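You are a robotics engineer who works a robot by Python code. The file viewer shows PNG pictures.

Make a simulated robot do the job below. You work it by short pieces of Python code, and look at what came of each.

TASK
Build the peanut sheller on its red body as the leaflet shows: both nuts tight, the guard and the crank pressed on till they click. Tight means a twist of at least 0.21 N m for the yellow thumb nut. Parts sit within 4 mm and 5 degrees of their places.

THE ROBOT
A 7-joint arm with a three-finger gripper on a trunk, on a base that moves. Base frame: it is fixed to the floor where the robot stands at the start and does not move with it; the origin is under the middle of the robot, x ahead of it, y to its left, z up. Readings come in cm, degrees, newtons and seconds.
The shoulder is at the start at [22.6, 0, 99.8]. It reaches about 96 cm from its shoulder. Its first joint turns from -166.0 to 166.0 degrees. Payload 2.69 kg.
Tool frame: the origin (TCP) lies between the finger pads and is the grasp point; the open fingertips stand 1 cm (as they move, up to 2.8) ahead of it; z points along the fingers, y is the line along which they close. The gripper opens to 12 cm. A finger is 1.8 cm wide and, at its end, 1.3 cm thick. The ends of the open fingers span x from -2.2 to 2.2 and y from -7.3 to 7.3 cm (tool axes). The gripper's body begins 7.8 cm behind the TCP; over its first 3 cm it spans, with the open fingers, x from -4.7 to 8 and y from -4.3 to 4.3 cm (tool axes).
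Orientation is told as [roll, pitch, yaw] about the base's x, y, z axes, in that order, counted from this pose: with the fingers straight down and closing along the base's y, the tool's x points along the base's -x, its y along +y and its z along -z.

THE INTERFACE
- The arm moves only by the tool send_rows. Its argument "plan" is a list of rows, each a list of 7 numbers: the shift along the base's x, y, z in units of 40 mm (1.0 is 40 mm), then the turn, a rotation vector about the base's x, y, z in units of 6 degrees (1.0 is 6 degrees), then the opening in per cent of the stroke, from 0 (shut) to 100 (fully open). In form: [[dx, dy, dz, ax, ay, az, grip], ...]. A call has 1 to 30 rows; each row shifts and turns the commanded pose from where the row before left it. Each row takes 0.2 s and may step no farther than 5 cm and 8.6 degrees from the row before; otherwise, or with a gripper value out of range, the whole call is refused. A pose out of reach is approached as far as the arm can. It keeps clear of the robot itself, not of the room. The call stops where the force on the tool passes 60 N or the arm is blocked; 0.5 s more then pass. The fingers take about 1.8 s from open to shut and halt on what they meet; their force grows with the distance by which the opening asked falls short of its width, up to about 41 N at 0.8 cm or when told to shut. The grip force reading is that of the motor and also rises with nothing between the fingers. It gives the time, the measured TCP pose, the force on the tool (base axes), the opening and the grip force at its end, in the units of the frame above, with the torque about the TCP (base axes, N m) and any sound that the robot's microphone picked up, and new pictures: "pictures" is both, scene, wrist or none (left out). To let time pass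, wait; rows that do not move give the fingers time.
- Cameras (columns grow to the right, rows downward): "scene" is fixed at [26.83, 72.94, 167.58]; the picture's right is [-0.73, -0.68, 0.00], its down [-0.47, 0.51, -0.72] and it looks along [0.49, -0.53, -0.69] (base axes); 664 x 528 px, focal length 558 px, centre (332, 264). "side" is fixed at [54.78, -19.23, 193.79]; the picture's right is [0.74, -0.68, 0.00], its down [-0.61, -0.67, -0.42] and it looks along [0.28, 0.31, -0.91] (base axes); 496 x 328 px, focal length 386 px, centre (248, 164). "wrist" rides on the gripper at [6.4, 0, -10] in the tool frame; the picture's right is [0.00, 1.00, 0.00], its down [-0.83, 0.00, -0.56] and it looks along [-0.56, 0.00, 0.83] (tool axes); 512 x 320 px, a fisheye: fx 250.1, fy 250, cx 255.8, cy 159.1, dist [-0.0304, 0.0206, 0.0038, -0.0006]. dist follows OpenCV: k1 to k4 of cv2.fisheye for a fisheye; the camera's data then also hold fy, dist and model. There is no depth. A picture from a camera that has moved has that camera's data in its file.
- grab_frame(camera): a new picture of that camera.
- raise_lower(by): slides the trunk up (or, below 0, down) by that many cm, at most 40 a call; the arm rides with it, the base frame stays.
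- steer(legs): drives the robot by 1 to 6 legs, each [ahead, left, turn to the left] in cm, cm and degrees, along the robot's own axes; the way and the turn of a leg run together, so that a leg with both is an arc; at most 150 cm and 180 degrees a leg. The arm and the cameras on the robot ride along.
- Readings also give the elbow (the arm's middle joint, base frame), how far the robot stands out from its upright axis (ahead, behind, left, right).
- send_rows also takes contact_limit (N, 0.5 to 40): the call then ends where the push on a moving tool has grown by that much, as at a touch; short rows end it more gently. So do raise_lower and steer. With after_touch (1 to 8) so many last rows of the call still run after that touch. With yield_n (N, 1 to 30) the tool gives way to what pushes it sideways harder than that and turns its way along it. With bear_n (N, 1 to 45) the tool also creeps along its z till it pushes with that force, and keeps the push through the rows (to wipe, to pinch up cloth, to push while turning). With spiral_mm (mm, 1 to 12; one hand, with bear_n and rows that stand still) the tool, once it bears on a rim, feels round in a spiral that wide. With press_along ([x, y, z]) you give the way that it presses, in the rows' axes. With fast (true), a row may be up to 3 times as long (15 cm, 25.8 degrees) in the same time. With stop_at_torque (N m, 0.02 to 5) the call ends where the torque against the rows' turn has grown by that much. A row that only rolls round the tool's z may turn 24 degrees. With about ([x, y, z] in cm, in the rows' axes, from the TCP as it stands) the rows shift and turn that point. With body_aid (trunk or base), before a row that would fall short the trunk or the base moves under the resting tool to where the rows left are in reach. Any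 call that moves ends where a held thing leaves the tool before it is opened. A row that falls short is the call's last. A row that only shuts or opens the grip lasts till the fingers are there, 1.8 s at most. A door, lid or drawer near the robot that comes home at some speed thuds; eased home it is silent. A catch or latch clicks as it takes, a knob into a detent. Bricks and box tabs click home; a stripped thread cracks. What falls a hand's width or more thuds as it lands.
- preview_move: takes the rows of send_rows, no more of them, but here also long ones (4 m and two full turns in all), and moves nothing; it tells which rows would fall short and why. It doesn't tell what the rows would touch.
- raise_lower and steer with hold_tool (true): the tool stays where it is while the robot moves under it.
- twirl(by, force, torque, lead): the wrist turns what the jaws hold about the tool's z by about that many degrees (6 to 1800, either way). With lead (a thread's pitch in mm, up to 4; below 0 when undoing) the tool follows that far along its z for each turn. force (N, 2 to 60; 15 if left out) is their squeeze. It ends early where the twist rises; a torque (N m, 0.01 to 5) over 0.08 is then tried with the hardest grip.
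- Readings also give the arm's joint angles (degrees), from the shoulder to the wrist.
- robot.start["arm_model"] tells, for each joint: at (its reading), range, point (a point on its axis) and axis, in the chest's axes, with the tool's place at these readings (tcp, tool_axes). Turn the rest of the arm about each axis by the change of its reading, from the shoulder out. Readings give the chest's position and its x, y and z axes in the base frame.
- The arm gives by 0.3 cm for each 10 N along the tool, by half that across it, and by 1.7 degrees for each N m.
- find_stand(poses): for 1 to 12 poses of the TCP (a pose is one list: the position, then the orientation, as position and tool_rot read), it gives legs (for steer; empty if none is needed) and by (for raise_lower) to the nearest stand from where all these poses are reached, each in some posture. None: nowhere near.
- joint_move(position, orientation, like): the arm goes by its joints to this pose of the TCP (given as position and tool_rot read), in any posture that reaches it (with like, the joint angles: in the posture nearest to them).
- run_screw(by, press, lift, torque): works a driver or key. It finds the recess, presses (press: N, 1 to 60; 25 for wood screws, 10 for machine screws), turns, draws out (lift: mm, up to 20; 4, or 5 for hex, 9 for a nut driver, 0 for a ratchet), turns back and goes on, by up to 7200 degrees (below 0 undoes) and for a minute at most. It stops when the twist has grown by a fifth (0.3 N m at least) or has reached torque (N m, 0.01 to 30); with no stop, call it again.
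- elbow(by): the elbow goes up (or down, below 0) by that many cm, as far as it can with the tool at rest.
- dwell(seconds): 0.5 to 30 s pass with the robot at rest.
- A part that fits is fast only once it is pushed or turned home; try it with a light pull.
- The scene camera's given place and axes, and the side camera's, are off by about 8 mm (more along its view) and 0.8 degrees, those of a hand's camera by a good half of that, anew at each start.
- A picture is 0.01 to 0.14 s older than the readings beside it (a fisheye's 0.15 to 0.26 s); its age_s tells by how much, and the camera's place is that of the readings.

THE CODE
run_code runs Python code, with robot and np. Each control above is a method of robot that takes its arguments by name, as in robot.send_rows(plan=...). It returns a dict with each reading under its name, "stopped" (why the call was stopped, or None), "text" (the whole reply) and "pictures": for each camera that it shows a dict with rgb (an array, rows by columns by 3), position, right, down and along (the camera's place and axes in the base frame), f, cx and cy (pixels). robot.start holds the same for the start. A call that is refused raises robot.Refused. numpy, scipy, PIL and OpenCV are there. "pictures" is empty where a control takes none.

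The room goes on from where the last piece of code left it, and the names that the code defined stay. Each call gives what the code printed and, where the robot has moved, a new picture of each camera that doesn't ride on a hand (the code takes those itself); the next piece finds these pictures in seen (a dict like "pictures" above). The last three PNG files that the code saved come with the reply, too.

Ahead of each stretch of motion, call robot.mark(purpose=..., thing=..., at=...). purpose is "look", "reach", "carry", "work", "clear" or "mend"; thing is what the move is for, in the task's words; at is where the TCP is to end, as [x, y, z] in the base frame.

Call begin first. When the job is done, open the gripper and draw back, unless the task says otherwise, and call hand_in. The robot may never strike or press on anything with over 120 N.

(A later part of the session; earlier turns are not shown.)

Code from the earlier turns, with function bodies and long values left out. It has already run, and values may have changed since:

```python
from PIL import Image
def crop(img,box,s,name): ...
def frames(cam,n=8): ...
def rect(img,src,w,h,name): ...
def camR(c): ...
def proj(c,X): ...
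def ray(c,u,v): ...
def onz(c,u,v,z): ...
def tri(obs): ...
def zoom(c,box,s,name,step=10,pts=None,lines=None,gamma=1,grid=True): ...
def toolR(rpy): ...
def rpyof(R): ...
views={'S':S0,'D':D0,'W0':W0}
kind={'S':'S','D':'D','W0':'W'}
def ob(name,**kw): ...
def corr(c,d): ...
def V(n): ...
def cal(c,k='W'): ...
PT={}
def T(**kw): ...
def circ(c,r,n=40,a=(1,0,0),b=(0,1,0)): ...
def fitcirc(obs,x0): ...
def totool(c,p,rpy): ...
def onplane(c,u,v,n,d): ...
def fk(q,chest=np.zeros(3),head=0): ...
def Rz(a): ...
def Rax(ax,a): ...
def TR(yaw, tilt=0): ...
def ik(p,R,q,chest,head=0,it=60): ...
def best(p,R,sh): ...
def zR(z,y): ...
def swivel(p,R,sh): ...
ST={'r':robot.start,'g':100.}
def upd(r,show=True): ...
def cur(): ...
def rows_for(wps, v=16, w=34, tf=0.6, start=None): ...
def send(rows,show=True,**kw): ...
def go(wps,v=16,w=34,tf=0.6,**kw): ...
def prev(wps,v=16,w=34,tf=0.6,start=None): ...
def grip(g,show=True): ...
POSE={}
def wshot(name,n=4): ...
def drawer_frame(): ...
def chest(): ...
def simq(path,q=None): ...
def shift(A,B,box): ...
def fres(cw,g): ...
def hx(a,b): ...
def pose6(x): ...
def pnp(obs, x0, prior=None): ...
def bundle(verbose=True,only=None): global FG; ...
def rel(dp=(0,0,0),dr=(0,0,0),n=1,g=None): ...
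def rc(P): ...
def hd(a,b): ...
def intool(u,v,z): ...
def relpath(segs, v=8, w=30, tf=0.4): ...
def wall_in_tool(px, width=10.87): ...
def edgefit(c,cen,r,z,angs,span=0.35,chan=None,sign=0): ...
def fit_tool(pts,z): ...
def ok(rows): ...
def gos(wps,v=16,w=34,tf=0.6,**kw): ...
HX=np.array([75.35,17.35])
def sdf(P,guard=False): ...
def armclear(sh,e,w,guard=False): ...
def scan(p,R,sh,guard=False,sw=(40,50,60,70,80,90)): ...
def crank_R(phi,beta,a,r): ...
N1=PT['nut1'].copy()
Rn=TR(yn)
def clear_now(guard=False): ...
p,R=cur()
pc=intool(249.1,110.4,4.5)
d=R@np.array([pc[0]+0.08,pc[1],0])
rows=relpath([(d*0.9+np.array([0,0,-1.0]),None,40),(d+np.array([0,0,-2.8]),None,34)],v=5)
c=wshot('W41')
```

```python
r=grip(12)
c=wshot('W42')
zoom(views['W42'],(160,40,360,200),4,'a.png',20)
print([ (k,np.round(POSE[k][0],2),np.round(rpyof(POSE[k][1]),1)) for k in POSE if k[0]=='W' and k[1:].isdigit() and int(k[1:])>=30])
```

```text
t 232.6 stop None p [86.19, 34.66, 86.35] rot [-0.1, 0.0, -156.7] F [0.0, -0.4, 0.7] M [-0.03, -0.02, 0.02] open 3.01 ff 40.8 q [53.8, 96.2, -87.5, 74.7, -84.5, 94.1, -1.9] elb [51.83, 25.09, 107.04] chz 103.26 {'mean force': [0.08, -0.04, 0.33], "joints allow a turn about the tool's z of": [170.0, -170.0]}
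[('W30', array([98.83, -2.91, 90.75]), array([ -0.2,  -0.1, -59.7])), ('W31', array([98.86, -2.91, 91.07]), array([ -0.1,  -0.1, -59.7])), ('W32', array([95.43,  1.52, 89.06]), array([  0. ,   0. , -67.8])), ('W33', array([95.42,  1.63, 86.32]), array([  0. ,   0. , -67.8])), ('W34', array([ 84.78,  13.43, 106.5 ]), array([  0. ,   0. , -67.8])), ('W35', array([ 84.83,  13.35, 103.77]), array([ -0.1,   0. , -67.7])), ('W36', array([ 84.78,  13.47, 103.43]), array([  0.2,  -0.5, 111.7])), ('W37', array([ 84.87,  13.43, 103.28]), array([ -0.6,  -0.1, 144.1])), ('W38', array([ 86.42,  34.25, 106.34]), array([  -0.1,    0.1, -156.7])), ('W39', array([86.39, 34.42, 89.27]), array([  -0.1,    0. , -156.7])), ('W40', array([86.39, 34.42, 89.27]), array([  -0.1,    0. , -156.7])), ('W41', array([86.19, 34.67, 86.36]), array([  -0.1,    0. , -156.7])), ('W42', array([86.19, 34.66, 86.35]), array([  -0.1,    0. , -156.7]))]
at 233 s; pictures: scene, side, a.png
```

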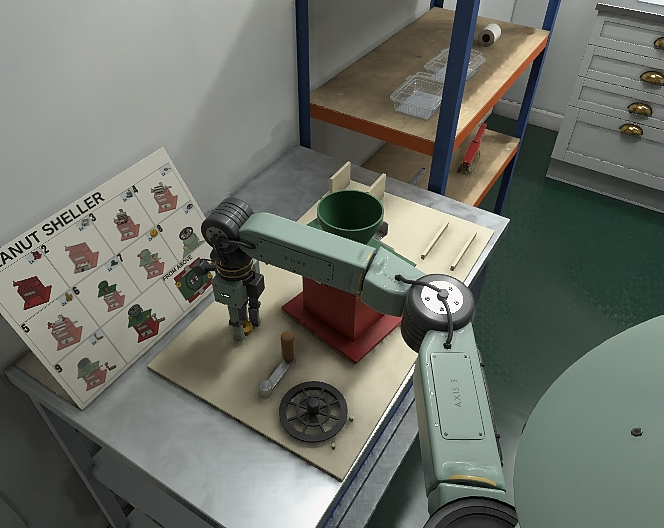

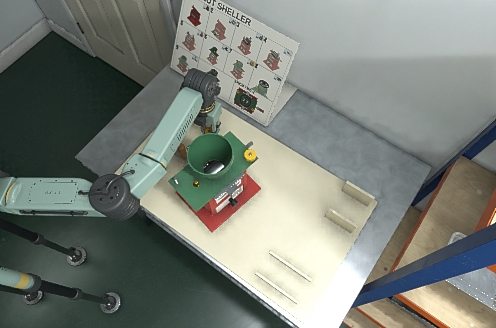

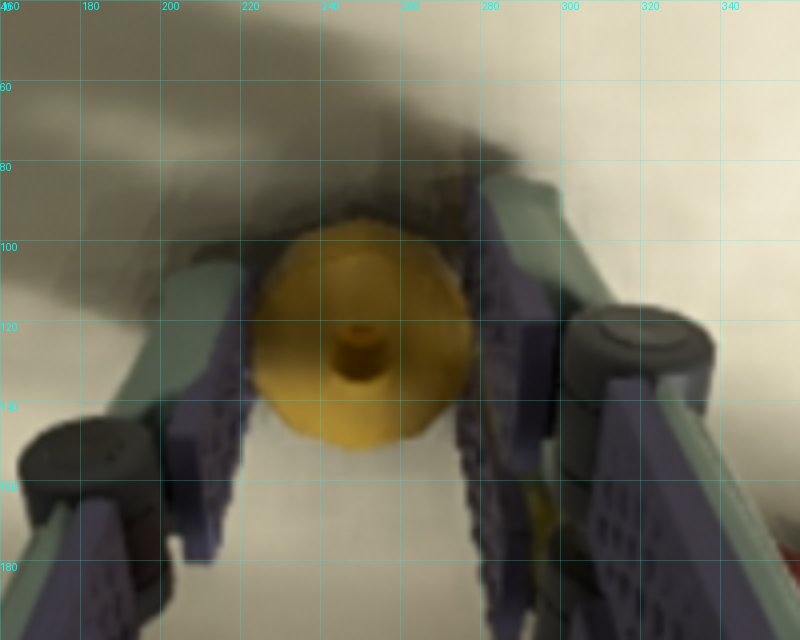

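```python
zoom(views['W34'],(160,40,360,200),4,'a.png',20,gamma=0.7)
zoom(views['W35'],(160,40,360,200),4,'b.png',20,gamma=0.7)
print(intool(250,128.3,1.7))
print({k:np.round(v,2) for k,v in PT.items()})
```

```text
[-0.074 -0.068  1.7  ]
{'Bmm': array([65.6 ,  8.82, 84.22]), 'Bmp': array([65.44, 25.63, 84.24]), 'Bpm': array([85.45,  9.04, 84.24]), 'Tpp': array([81.95, 22.84, 99.52]), 'Tpm': array([82.05, 12.  , 99.51]), 'Tmm': array([68.85, 11.82, 99.51]), 'Tmp': array([68.71, 22.62, 99.62]), 'studF': array([ 84.83,  13.45, 102.24]), 'studN': array([ 65.9 ,  21.25, 102.24]), 'nut1': array([86.35, 34.59, 84.74]), 'nut2': array([98.93, -3.  , 84.7 ]), 'H1': array([75.37, -2.07, 84.75]), 'H2': array([64.14, -4.54, 84.76]), 'H3': array([ 68.81, -25.92,  84.77]), 'ha': array([73.97, -3.88, 84.79]), 'hb': array([ 70.26, -24.14,  84.77]), 'hc': array([70.8 , -8.1 , 84.77]), 'dr1': array([92.91, 41.63, 87.8 ]), 'dr2': array([82.82, 39.82, 87.8 ]), 'dr3': array([81.  , 49.18, 87.82]), 'dr4': array([91.29, 50.96, 87.8 ]), 'mat': array([52.33, 43.45, 83.05]), 'peg1': array([58.37, 34.62, 83.93]), 'peg2': array([57.16, 40.36, 83.71]), 'handle': array([74.93, 33.68, 90.3 ]), 'hub': array([72.97, 41.09, 85.17]), 'cap2': array([65.83, -0.24, 86.73]), 'earN1': array([64.54, 22.56, 99.64]), 'earN2': array([64.58, 19.91, 99.61]), 'earF1': array([86.17, 14.76, 99.6 ]), 'Bpp': array([85.26, 25.87, 84.24]), 'gk': array([64.  , 38.11, 86.38]), 'cap1': array([78.89, 34.  , 86.73]), 'H4': array([ 80.06, -23.37,  84.76]), 'hd': array([ 73.43, -19.97,  84.76]), 'fl1': array([91.96, -9.34, 90.03]), 'fl2': array([94.55, -8.8 , 90.02]), 'fl3': array([104.74,  -6.54,  90.02]), 'tn1': array([ 90.41, -13.49,  92.55]), 'tn2': array([ 91.06, -16.58,  92.54]), 'tf1': array([107.98,  -9.59,  92.54]), 'tf2':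 array([108.6 , -12.76,  92.56]), 'sNo1': array([68.83, 16.55, 99.57]), 'sNi1': array([69.85, 16.59, 99.51]), 'sNo2': array([68.77, 17.98, 99.54]), 'sNi2': array([69.88, 18.03, 99.49]), 'sFo2': array([82.01, 18.19, 99.48]), 'sFi2': array([80.92, 18.14, 99.49]), 'sFo1': array([81.98, 16.61, 99.57]), 'sFi1': array([80.92, 16.61, 99.51]), 'q1': array([ 70.43,  10.72, 106.96]), 'q2': array([ 70.33,  13.38, 107.02]), 'q3': array([ 70.32,  21.28, 106.96]), 'q4': array([ 80.93,  21.43, 107.05]), 'q5': array([ 70.34,  23.94, 106.8 ]), 'q6': array([ 73.9 ,  26.34, 109.48]), 'q7': array([ 77.14,  26.4 , 109.44]), 'rs': array([99.29,  6.03, 85.33]), 'rl': array([94.89, 27.07, 85.61]), 'shend': array([89.31, 17.47, 97.04]), 'hN': array([ 66.05,  21.04, 103.29]), 'hF': array([ 85.04,  13.32, 103.29]), 'pN': array([ 64.57,  22.72, 103.29]), 'cN': array([ 69.43,  17.06, 103.3 ]), 'pM': array([ 64.8 ,  11.4 , 102.89])}
at 233 s; pictures: a.png, b.png
```

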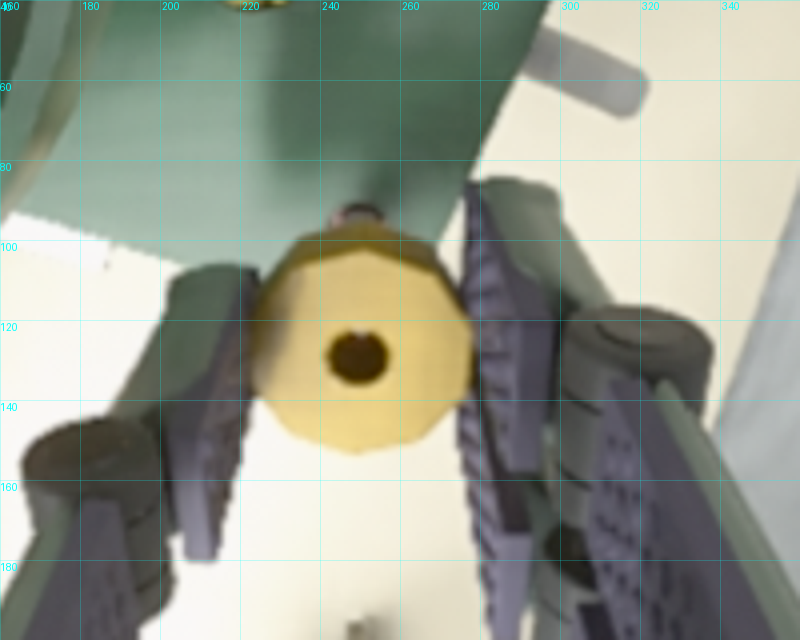

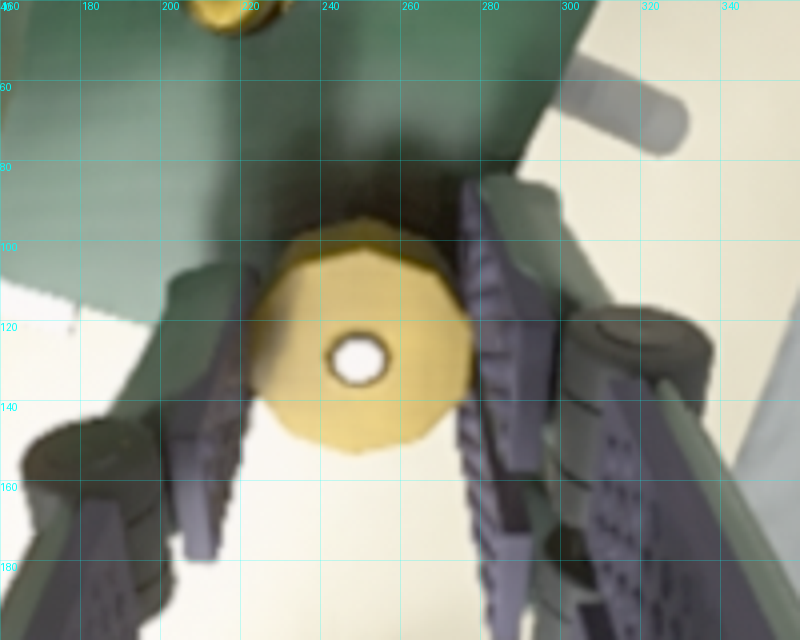

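```python
p,R=cur(); Rn=TR(-156.7)
hole_t=np.array([-0.074,-0.068,0])
tgt=np.array([65.90,21.25,107.0])-Rn@hole_t; print(tgt)
robot.mark(purpose='carry',thing='second yellow thumb nut',at=[65.9,21.3,103.8])
wps=[(p+[0,0,5],Rn,12,10),((84,34.2,98),Rn,12),((76,32,104.8),Rn,12),((68.2,26.2,107.2),Rn,12),(tgt,Rn,12,10)]
rows,path=rows_for(wps,16,34,0.6); print(len(rows))
print([round(float(sdf(q+[0,0,-2.9])[0]),1) for q,_ in path]); print([round(float(np.linalg.norm(q[:2]-HX)),1) for q,_ in path])
if ok(rows):
    r=send(rows); print(clear_now())
    c=wshot('W43')
    zoom(V('W43'),(160,40,360,200),4,'a.png',20,gamma=0.7,pts=[[65.9,21.25,99.9],[65.9,21.25,102.24]])
    Image.fromarray(views['W43']['rgb']).resize((1024,640),Image.BICUBIC).save('b.png')
```

```text
[ 65.995  21.217 107.   ]
17
[11.4, 11.4, 11.4, 11.3, 11.1, 10.7, 8.6, 6.9, 5.5, 4.3, 3.1, 3.8, 3.0, 2.0, 1.8, 1.8, 1.8]
[20.4, 20.4, 20.4, 20.2, 19.7, 18.8, 17.6, 16.3, 15.0, 13.7, 12.4, 11.4, 10.9, 10.5, 10.2, 10.1, 10.1]
t 236.4 stop None p [66.1, 21.21, 107.27] rot [-0.1, 0.0, -156.7] F [-0.1, 0.1, -0.1] M [0.03, 0.0, -0.01] open 3.01 ff 40.8 q [87.1, 110.7, -68.7, 89.2, -68.1, 110.2, -13.1] elb [32.77, 18.47, 117.34] chz 103.29 {"joints allow a turn about the tool's z of": [10.0, -160.0]}
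14.93858760514944
at 236 s; pictures: scene, side, a.png, b.png
```

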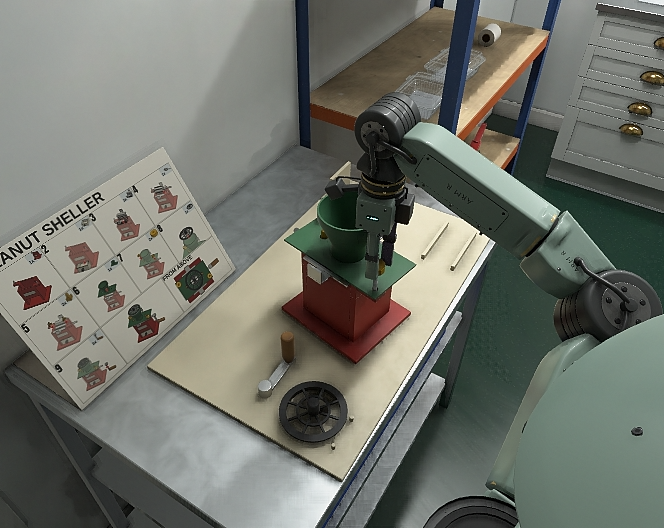

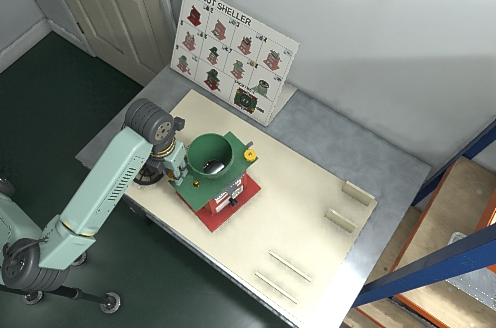

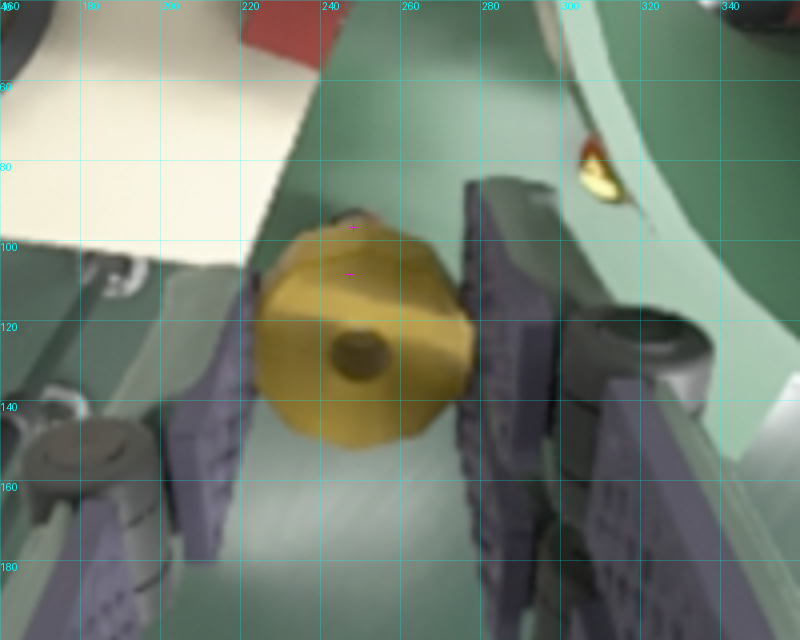

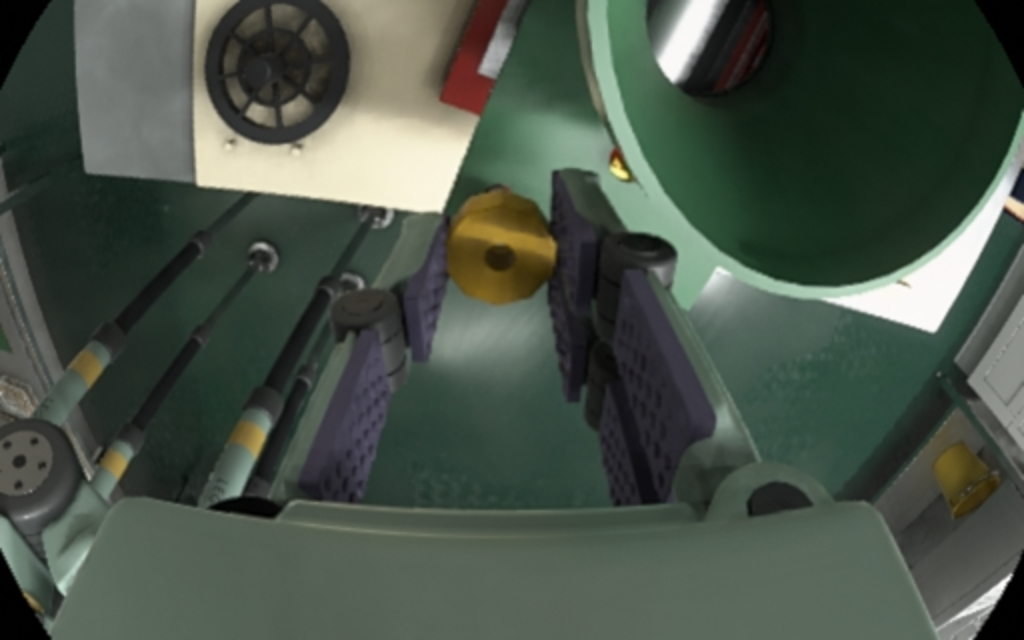

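```python
zoom(views['W43'],(230,80,270,112),20,'a.png',5,gamma=0.6,grid=False)
zoom(views['W34'],(230,80,270,112),20,'b.png',5,gamma=0.6,grid=False)
print(ST['r']['text'])
for s in (+1,-1):
    t=robot.preview_move(plan=[[0,0,0,0,0,s*2.0,12]]*15)['text']; print(s,t)
```

```text
t: 236.4
position: [66.1, 21.21, 107.27]
tool_rot: [-0.1, 0.0, -156.7]
contact_force: [-0.1, 0.1, -0.1]
ft_torque: [0.03, 0.0, -0.01]
opening: 3.01
finger_force: 40.8
joint angles: [87.1, 110.7, -68.7, 89.2, -68.1, 110.2, -13.1]
elbow: [32.77, 18.47, 117.34]
joints allow a turn about the tool's z of: [10.0, -160.0]
trunk travel left (down, up): [-60.9, 0.4]
robot x, y, heading: [5.35, 51.35, 0.2]
stands out: [69.4, 30.6, 30.6, 39.8]
chest position: [17.66, 51.52, 103.29]
chest axes: [[1.0, 0.0025, 0.0], [-0.0025, 1.0, 0.0], [0.0, 0.0, 1.0]]
1 would fall short: row 14, 15 (row 14: joint 6, 7 at its end (1 is at the shoulder); short by 0.2 cm and 6.0 degrees; another posture of the arm reaches the last pose; with body_aid the robot looks for a place from which the rows are in reach)
-1 every row is in reach
at 236 s; pictures: scene, side, a.png, b.png
```

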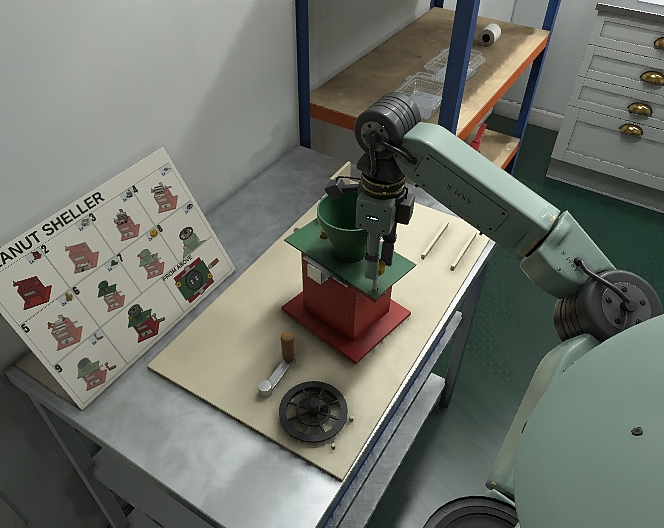

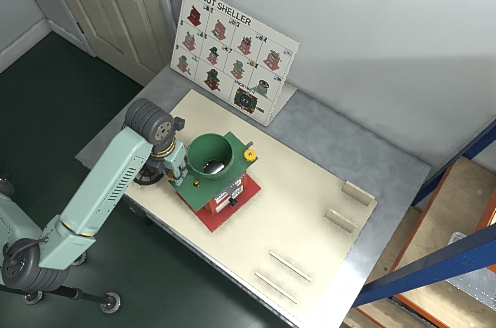

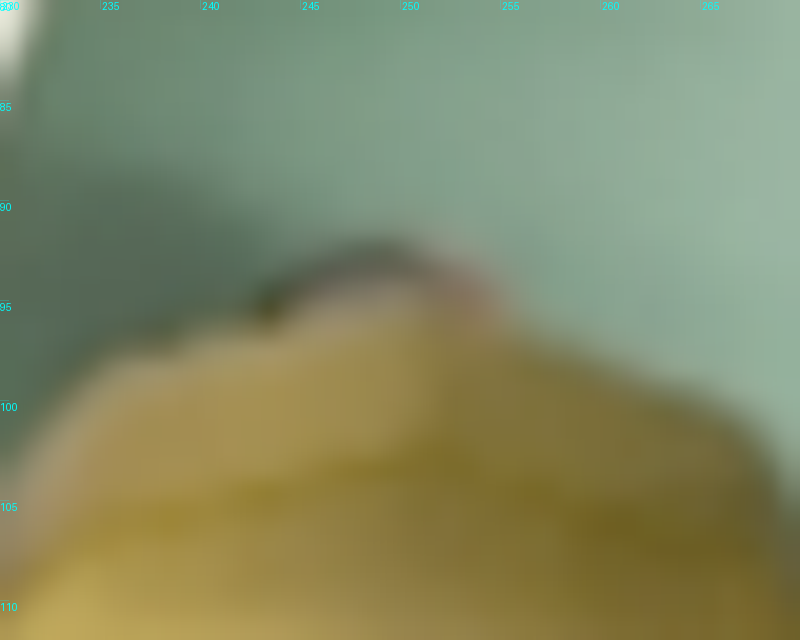

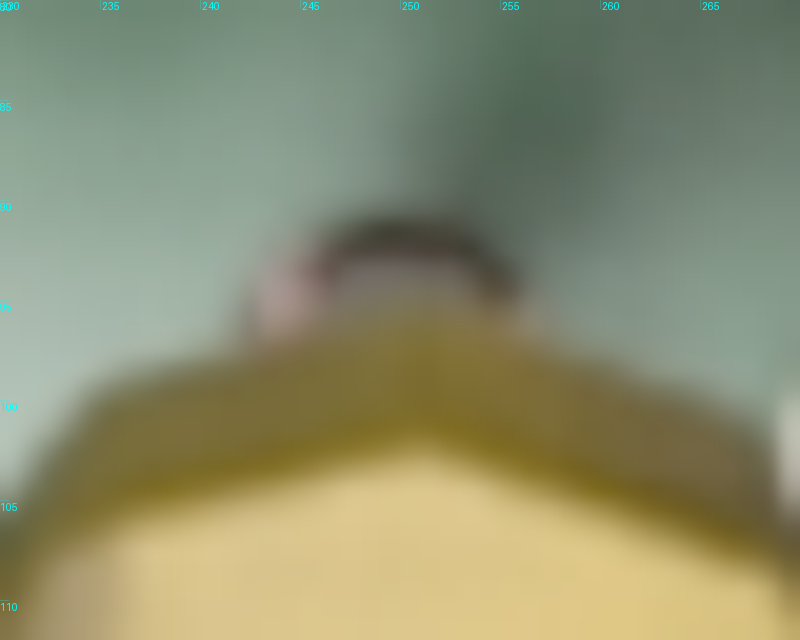

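```python
print(intool(249.7,92.7,6.8), intool(249.5,90.5,6.55),intool(249.5,129.2,1.7))
print(intool(248.5,94.0,7.57), intool(249,92.0,7.3),intool(249.8,128.6,1.7))
p,R=cur(); print(R.T@(np.array([65.9,21.25,102.24])-p))
print((POSE['W34'][1]).T@(np.array([84.83,13.45,102.24])-POSE['W34'][0]),(POSE['W35'][1]).T@(np.array([84.83,13.45,102.24])-POSE['W35'][0]))
```

```text
[ 0.283 -0.157  6.8  ] [ 0.538 -0.165  6.55 ] [-0.13  -0.096  1.7  ]
[-0.083 -0.265  7.57 ] [ 0.171 -0.219  7.3  ] [-0.093 -0.079  1.7  ]
[-0.168 -0.107  5.03 ]
[-0.     0.054  4.26 ] [0.093 0.041 1.53 ]
at 236 s; pictures: none, as the robot has not moved
```

```python
upd(robot.dwell(seconds=0.5))
c=wshot('W44',6)
zoom(views['W44'],(230,80,270,112),20,'a.png',5,gamma=0.6,grid=False)
zoom(V('W44'),(60,0,420,200),2.8,'b.png',20,gamma=0.7,pts=[[65.9,21.25,99.9],[65.9,21.25,102.24],[64.4,23.1,99.9],PT['gk'],PT['peg1'],PT['peg2'],PT['Bmp']])
```

```text
t 236.9 stop None p [66.11, 21.22, 107.27] rot [-0.1, 0.0, -156.7] F [-0.3, 0.0, -0.6] M [0.04, 0.0, 0.01] open 3.01 ff 41.0 q [87.0, 110.7, -68.7, 89.2, -68.1, 110.2, -13.1] elb [32.77, 18.47, 117.34] chz 103.29 {'mean force': [-0.31, 0.32, -0.17]}
at 237 s; pictures: scene, side, a.png, b.png
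```

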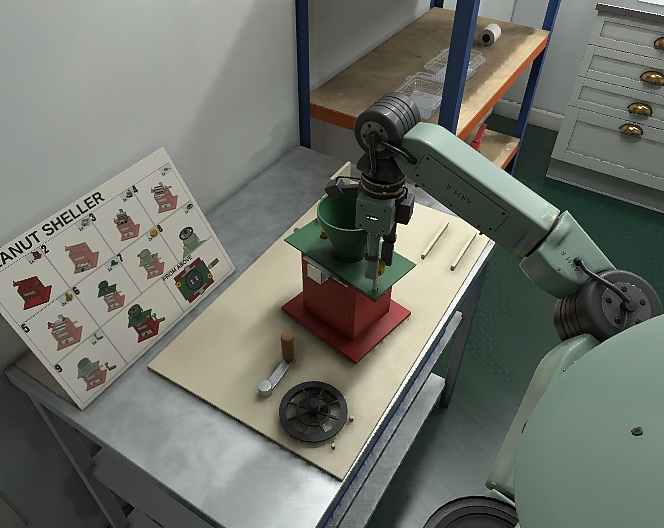

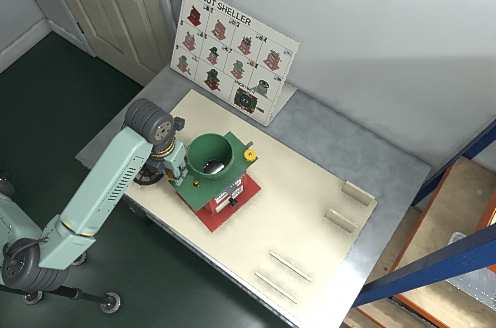

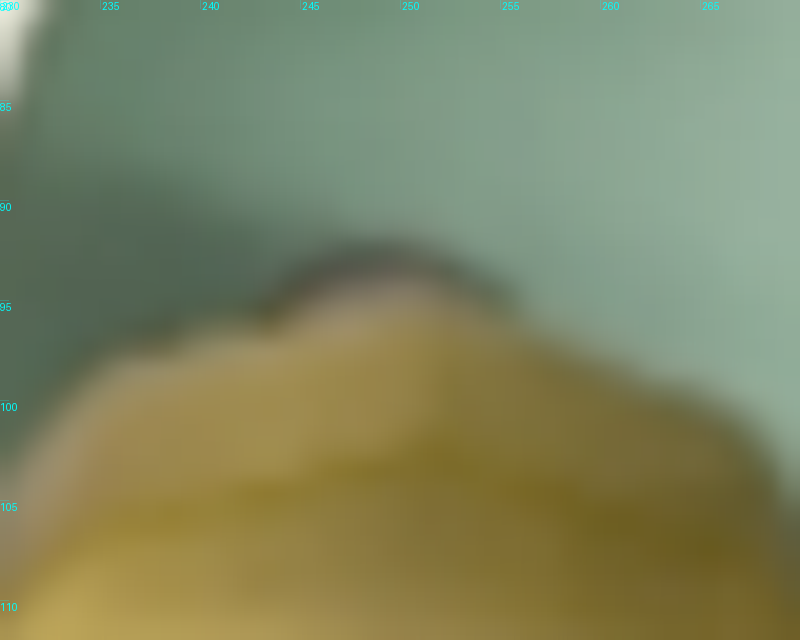

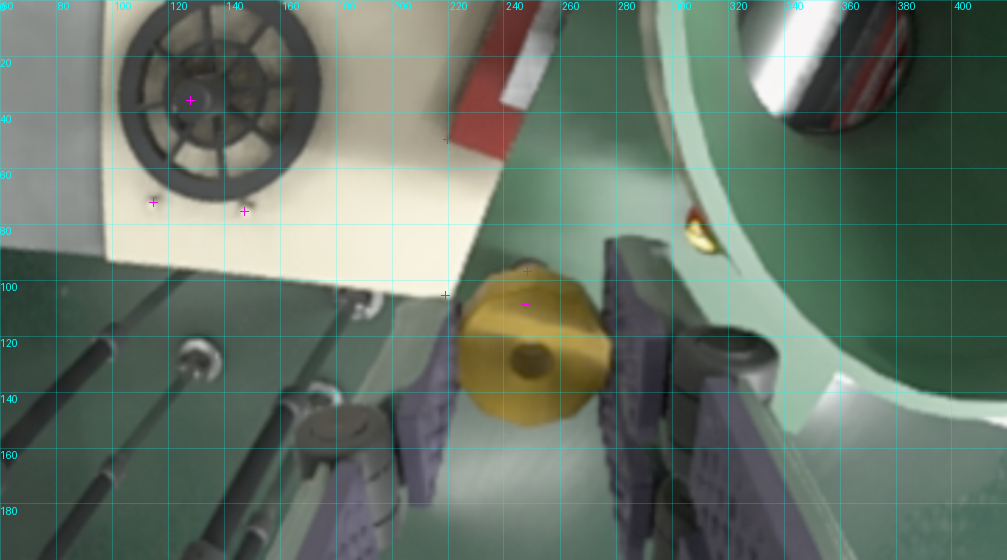

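```python
p,R=cur()
d=R@np.array([-0.25,-0.07,0]); print(d)
rows=rel(d+np.array([0,0,-1.0]),n=2)+rel((0,0,-0.6),n=1)+rel((0,0,-2.3),n=8)
r=send(rows,contact_limit=4)
c=wshot('W45')
zoom(views['W45'],(160,40,360,200),4,'a.png',20,gamma=0.7)
```

```text
[-0.257 -0.035  0.   ]
t 239.6 stop stopped in row 11: the force on the tool changed by as much as was asked; the commanded pose now lies on the row's line, as far along as the tool got p [65.77, 21.25, 103.96] rot [-0.1, 0.0, -156.7] F [-0.5, 0.1, 0.3] M [-0.01, -0.01, 0.05] open 3.01 ff 40.6 q [88.6, 108.0, -70.3, 93.5, -69.8, 107.6, -12.0] elb [31.85, 17.95, 115.55] chz 103.29 {"joints allow a turn about the tool's z of": [40.0, -160.0], 'stopped in row 11': "the force on the tool changed by as much as was asked; the commanded pose now lies on the row's line, as far along as the tool got"}
at 240 s; pictures: scene, side, a.png
```

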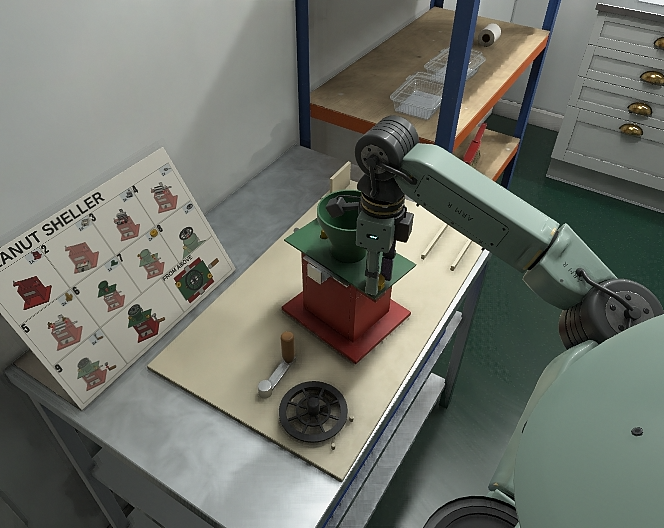

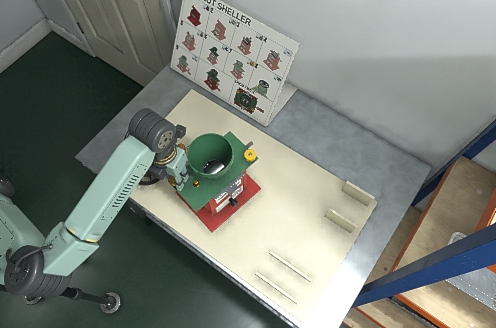

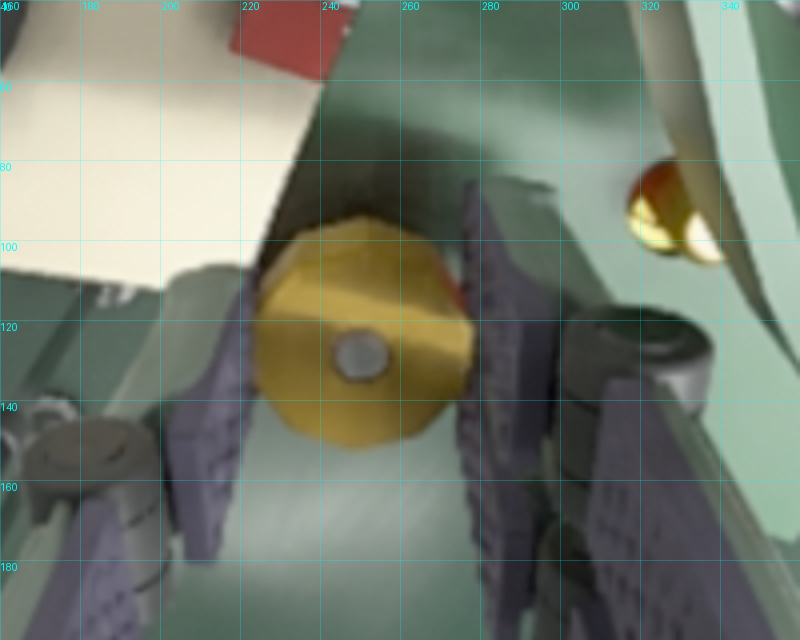

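```python
robot.mark(purpose='work',thing='second yellow thumb nut',at=[65.8,21.25,103.4])
r=robot.twirl(by=1800,lead=1.25,torque=0.28); upd(r); print(r['text'])
c=wshot('W46')
zoom(views['W46'],(160,40,360,200),4,'a.png',20,gamma=0.7)
```

```text
t 302.9 stop None p [65.63, 21.36, 103.78] rot [-0.6, 0.2, -176.2] F [-0.8, -0.1, 0.1] M [-0.01, 0.03, -0.01] open 4.51 ff 0.0 q [90.2, 111.4, -73.7, 93.8, -66.2, 103.4, 6.1] elb [31.03, 18.38, 117.17] chz 103.38 {'mean force': [-0.12, -0.04, -0.07], 'fingers rolled': 681.0, 'strokes': 8}
t: 302.9
position: [65.63, 21.36, 103.78]
tool_rot: [-0.6, 0.2, -176.2]
contact_force: [-0.8, -0.1, 0.1]
mean force: [-0.12, -0.04, -0.07]
ft_torque: [-0.01, 0.03, -0.01]
opening: 4.51
finger_force: 0.0
joint angles: [90.2, 111.4, -73.7, 93.8, -66.2, 103.4, 6.1]
elbow: [31.03, 18.38, 117.17]
trunk travel left (down, up): [-61.1, 0.3]
robot x, y, heading: [5.35, 51.35, 0.2]
stands out: [69.4, 30.6, 30.6, 40.1]
chest position: [17.6, 51.57, 103.38]
chest axes: [[1.0, 0.0025, 0.0], [-0.0025, 1.0, 0.0], [0.0, 0.0, 1.0]]
fingers rolled: 681.0
strokes: 8
at 303 s; pictures: scene, side, a.png
```

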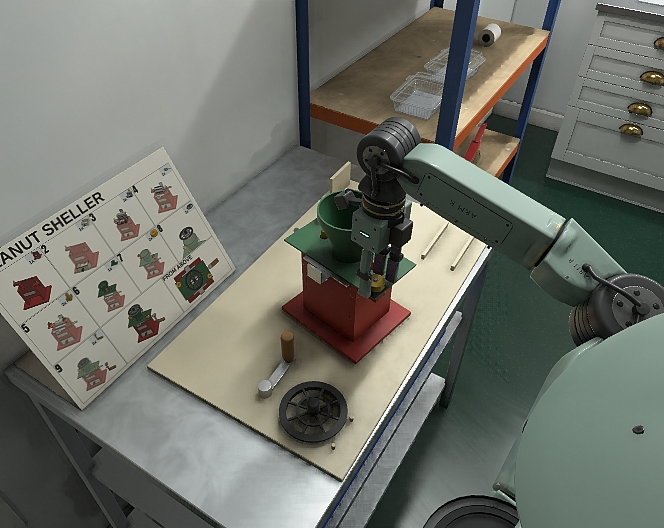

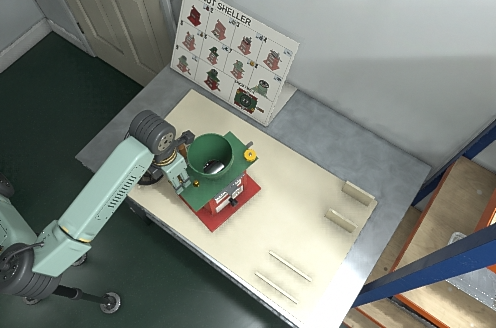

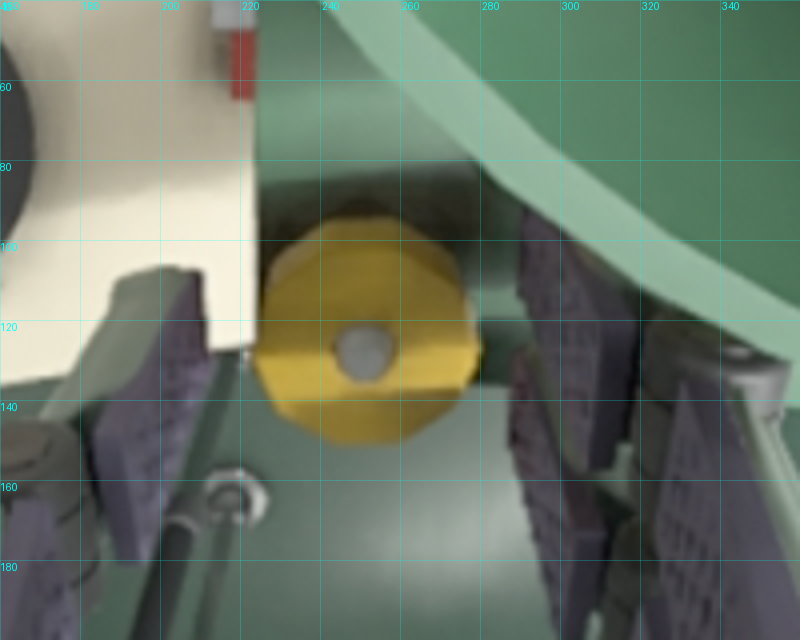

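```python
r=robot.twirl(by=1200,lead=1.25,torque=0.28); upd(r); print(r['text'])
c=wshot('W47')
zoom(views['W47'],(160,40,360,200),4,'a.png',20,gamma=0.7)
```

```text
t 361.8 stop None p [65.68, 21.34, 103.45] rot [-0.1, 0.3, -166.5] F [-0.7, -0.8, -0.3] M [0.03, -0.01, -0.01] open 4.51 ff 0.1 q [89.4, 108.7, -71.5, 94.3, -69.0, 105.7, -2.4] elb [31.25, 17.82, 115.87] chz 103.31 {'mean force': [-0.04, -0.2, -0.13], 'fingers rolled': 530.0, 'strokes': 7}
t: 361.8
position: [65.68, 21.34, 103.45]
tool_rot: [-0.1, 0.3, -166.5]
contact_force: [-0.7, -0.8, -0.3]
mean force: [-0.04, -0.2, -0.13]
ft_torque: [0.03, -0.01, -0.01]
opening: 4.51
finger_force: 0.1
joint angles: [89.4, 108.7, -71.5, 94.3, -69.0, 105.7, -2.4]
elbow: [31.25, 17.82, 115.87]
trunk travel left (down, up): [-61.0, 0.3]
robot x, y, heading: [5.35, 51.35, 0.2]
stands out: [69.3, 30.6, 30.6, 40.3]
chest position: [17.63, 51.59, 103.31]
chest axes: [[1.0, 0.0025, 0.0], [-0.0025, 1.0, 0.0], [0.0, 0.0, 1.0]]
fingers rolled: 530.0
strokes: 7
at 362 s; pictures: scene, side, a.png
```

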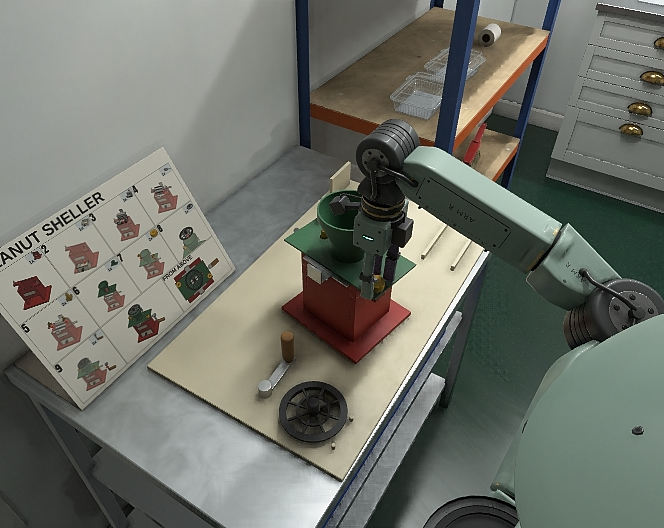

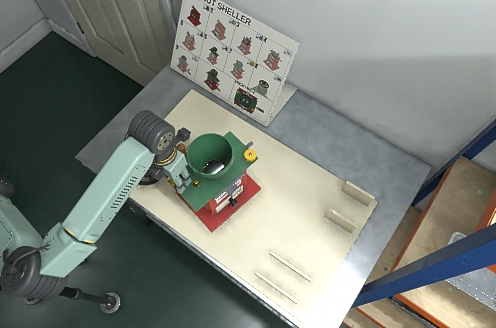

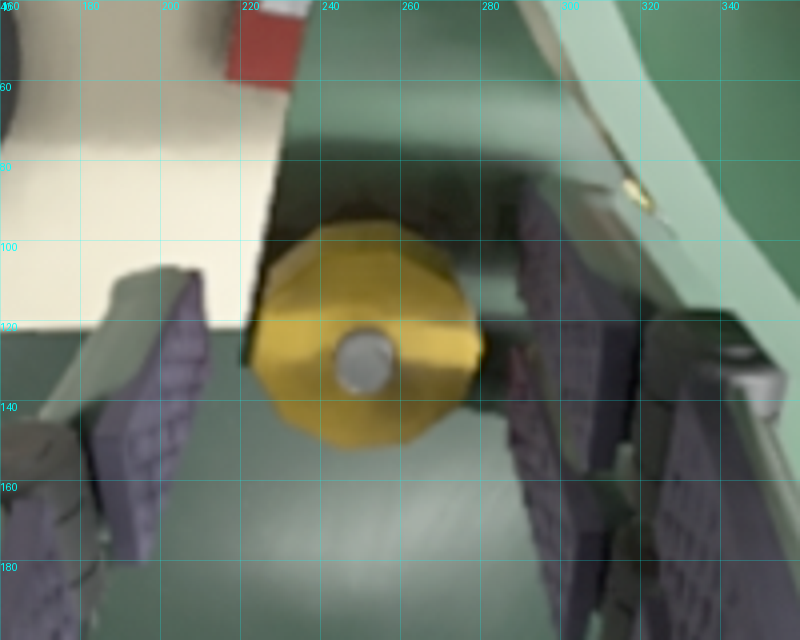

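```python
r=robot.twirl(by=900,lead=1.25,torque=0.28); upd(r); print(r['text'])
c=wshot('W48')
zoom(views['W48'],(160,40,360,200),4,'a.png',20,gamma=0.7)
zoom(views['W37'],(160,40,360,200),4,'b.png',20,gamma=0.7)
```

```text
t 402.1 stop the twist at the wrist rose to the torque asked for p [65.7, 21.14, 103.32] rot [0.5, 0.4, -62.6] F [-0.1, 0.2, 0.0] M [0.0, 0.05, 0.05] open 4.51 ff 0.0 q [85.8, 99.7, -63.4, 94.1, -76.6, 114.9, -103.4] elb [33.33, 16.85, 110.8] chz 103.24 {'mean force': [-0.1, 0.04, 0.09], 'fingers rolled': 240.0, 'strokes': 5}
t: 402.1
position: [65.7, 21.14, 103.32]
tool_rot: [0.5, 0.4, -62.6]
contact_force: [-0.1, 0.2, 0.0]
mean force: [-0.1, 0.04, 0.09]
ft_torque: [0.0, 0.05, 0.05]
opening: 4.51
finger_force: 0.0
joint angles: [85.8, 99.7, -63.4, 94.1, -76.6, 114.9, -103.4]
elbow: [33.33, 16.85, 110.8]
trunk travel left (down, up): [-60.9, 0.4]
robot x, y, heading: [5.35, 51.35, 0.2]
stands out: [65.5, 30.6, 30.6, 41.0]
chest position: [17.62, 51.59, 103.24]
chest axes: [[1.0, 0.0025, 0.0], [-0.0025, 1.0, 0.0], [0.0, 0.0, 1.0]]
fingers rolled: 240.0
strokes: 5
stopped: the twist at the wrist rose to the torque asked for
at 402 s; pictures: scene, side, a.png, b.png
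```

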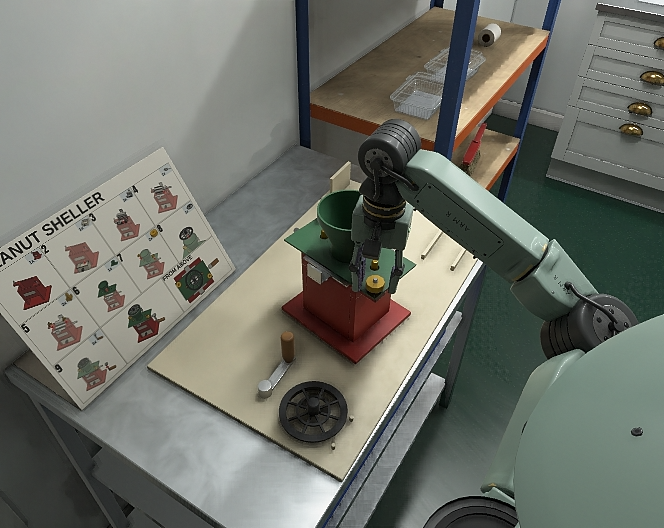

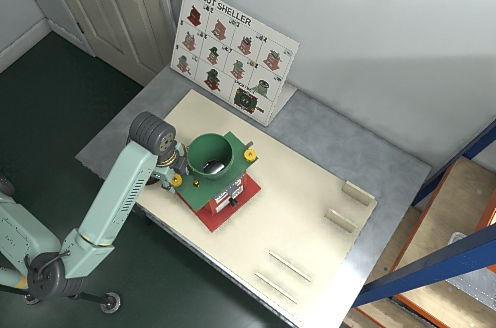

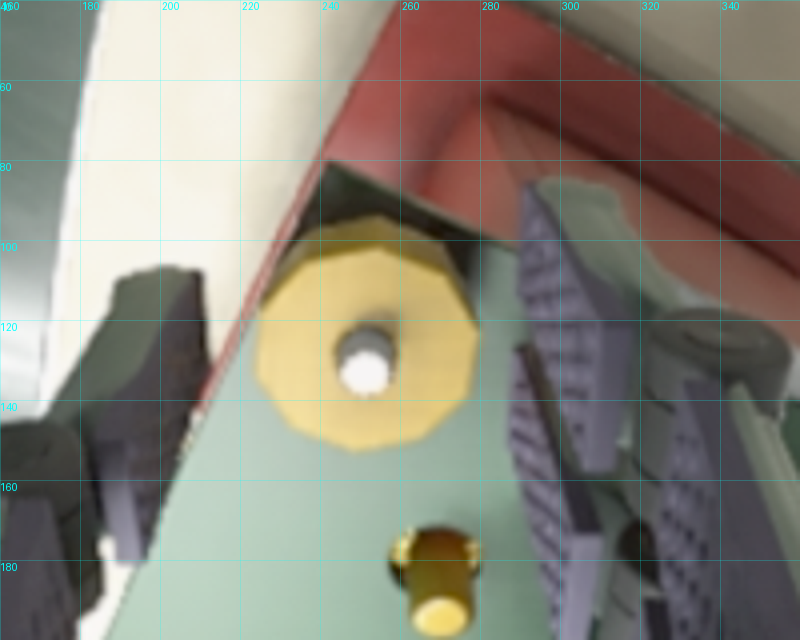

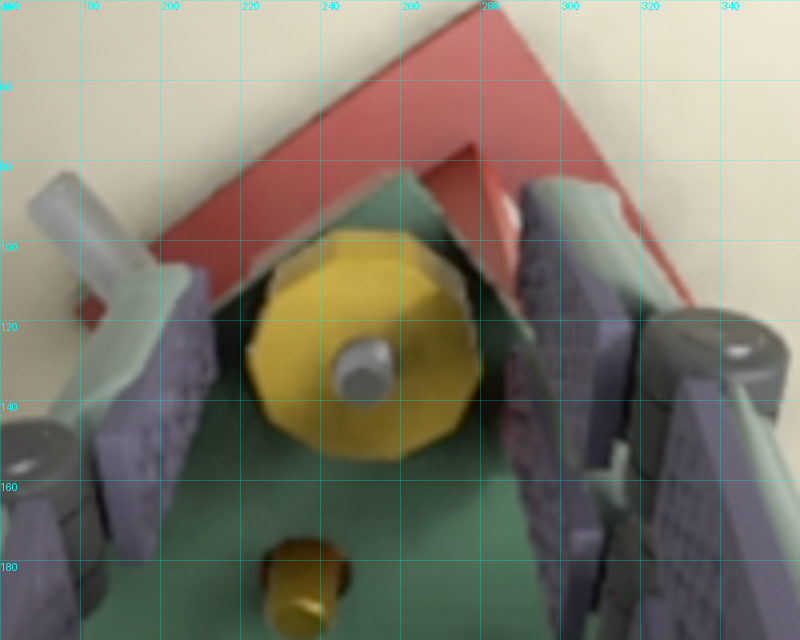

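```python
s=frames('scene',8)
views['S2']=s; 
zoom(s,(250,320,370,460),7,'a.png',10,gamma=0.6,grid=False)
zoom(s,(60,210,240,400),5,'b.png',10,gamma=0.9,grid=False)
print([k for k in views], {k:kind.get(k) for k in views if k[0]!='W'})
zoom(views['W44'],(90,0,190,90),9,'c.png',10,gamma=0.55,grid=False)
```

```text
['S', 'D', 'W0', 'W1', 'W2', 'W3', 'W4', 'W5', 'W6', 'W7', 'W8', 'W9', 'W10', 'W11', 'W12', 'W13', 'W14', 'W15', 'W16', 'W17', 'W18', 'W19', 'W20', 'W21', 'W22', 'W23', 'W24', 'W25', 'W26', 'W27', 'W28', 'W29', 'W30', 'W31', 'W32', 'W33', 'W34', 'W35', 'W36', 'W37', 'W38', 'W39', 'W40', 'W41', 'W42', 'W43', 'W44', 'W45', 'W46', 'W47', 'W48', 'S2'] {'S': 'S', 'D': 'D', 'S2': None}
at 402 s; pictures: a.png, b.png, c.png
```

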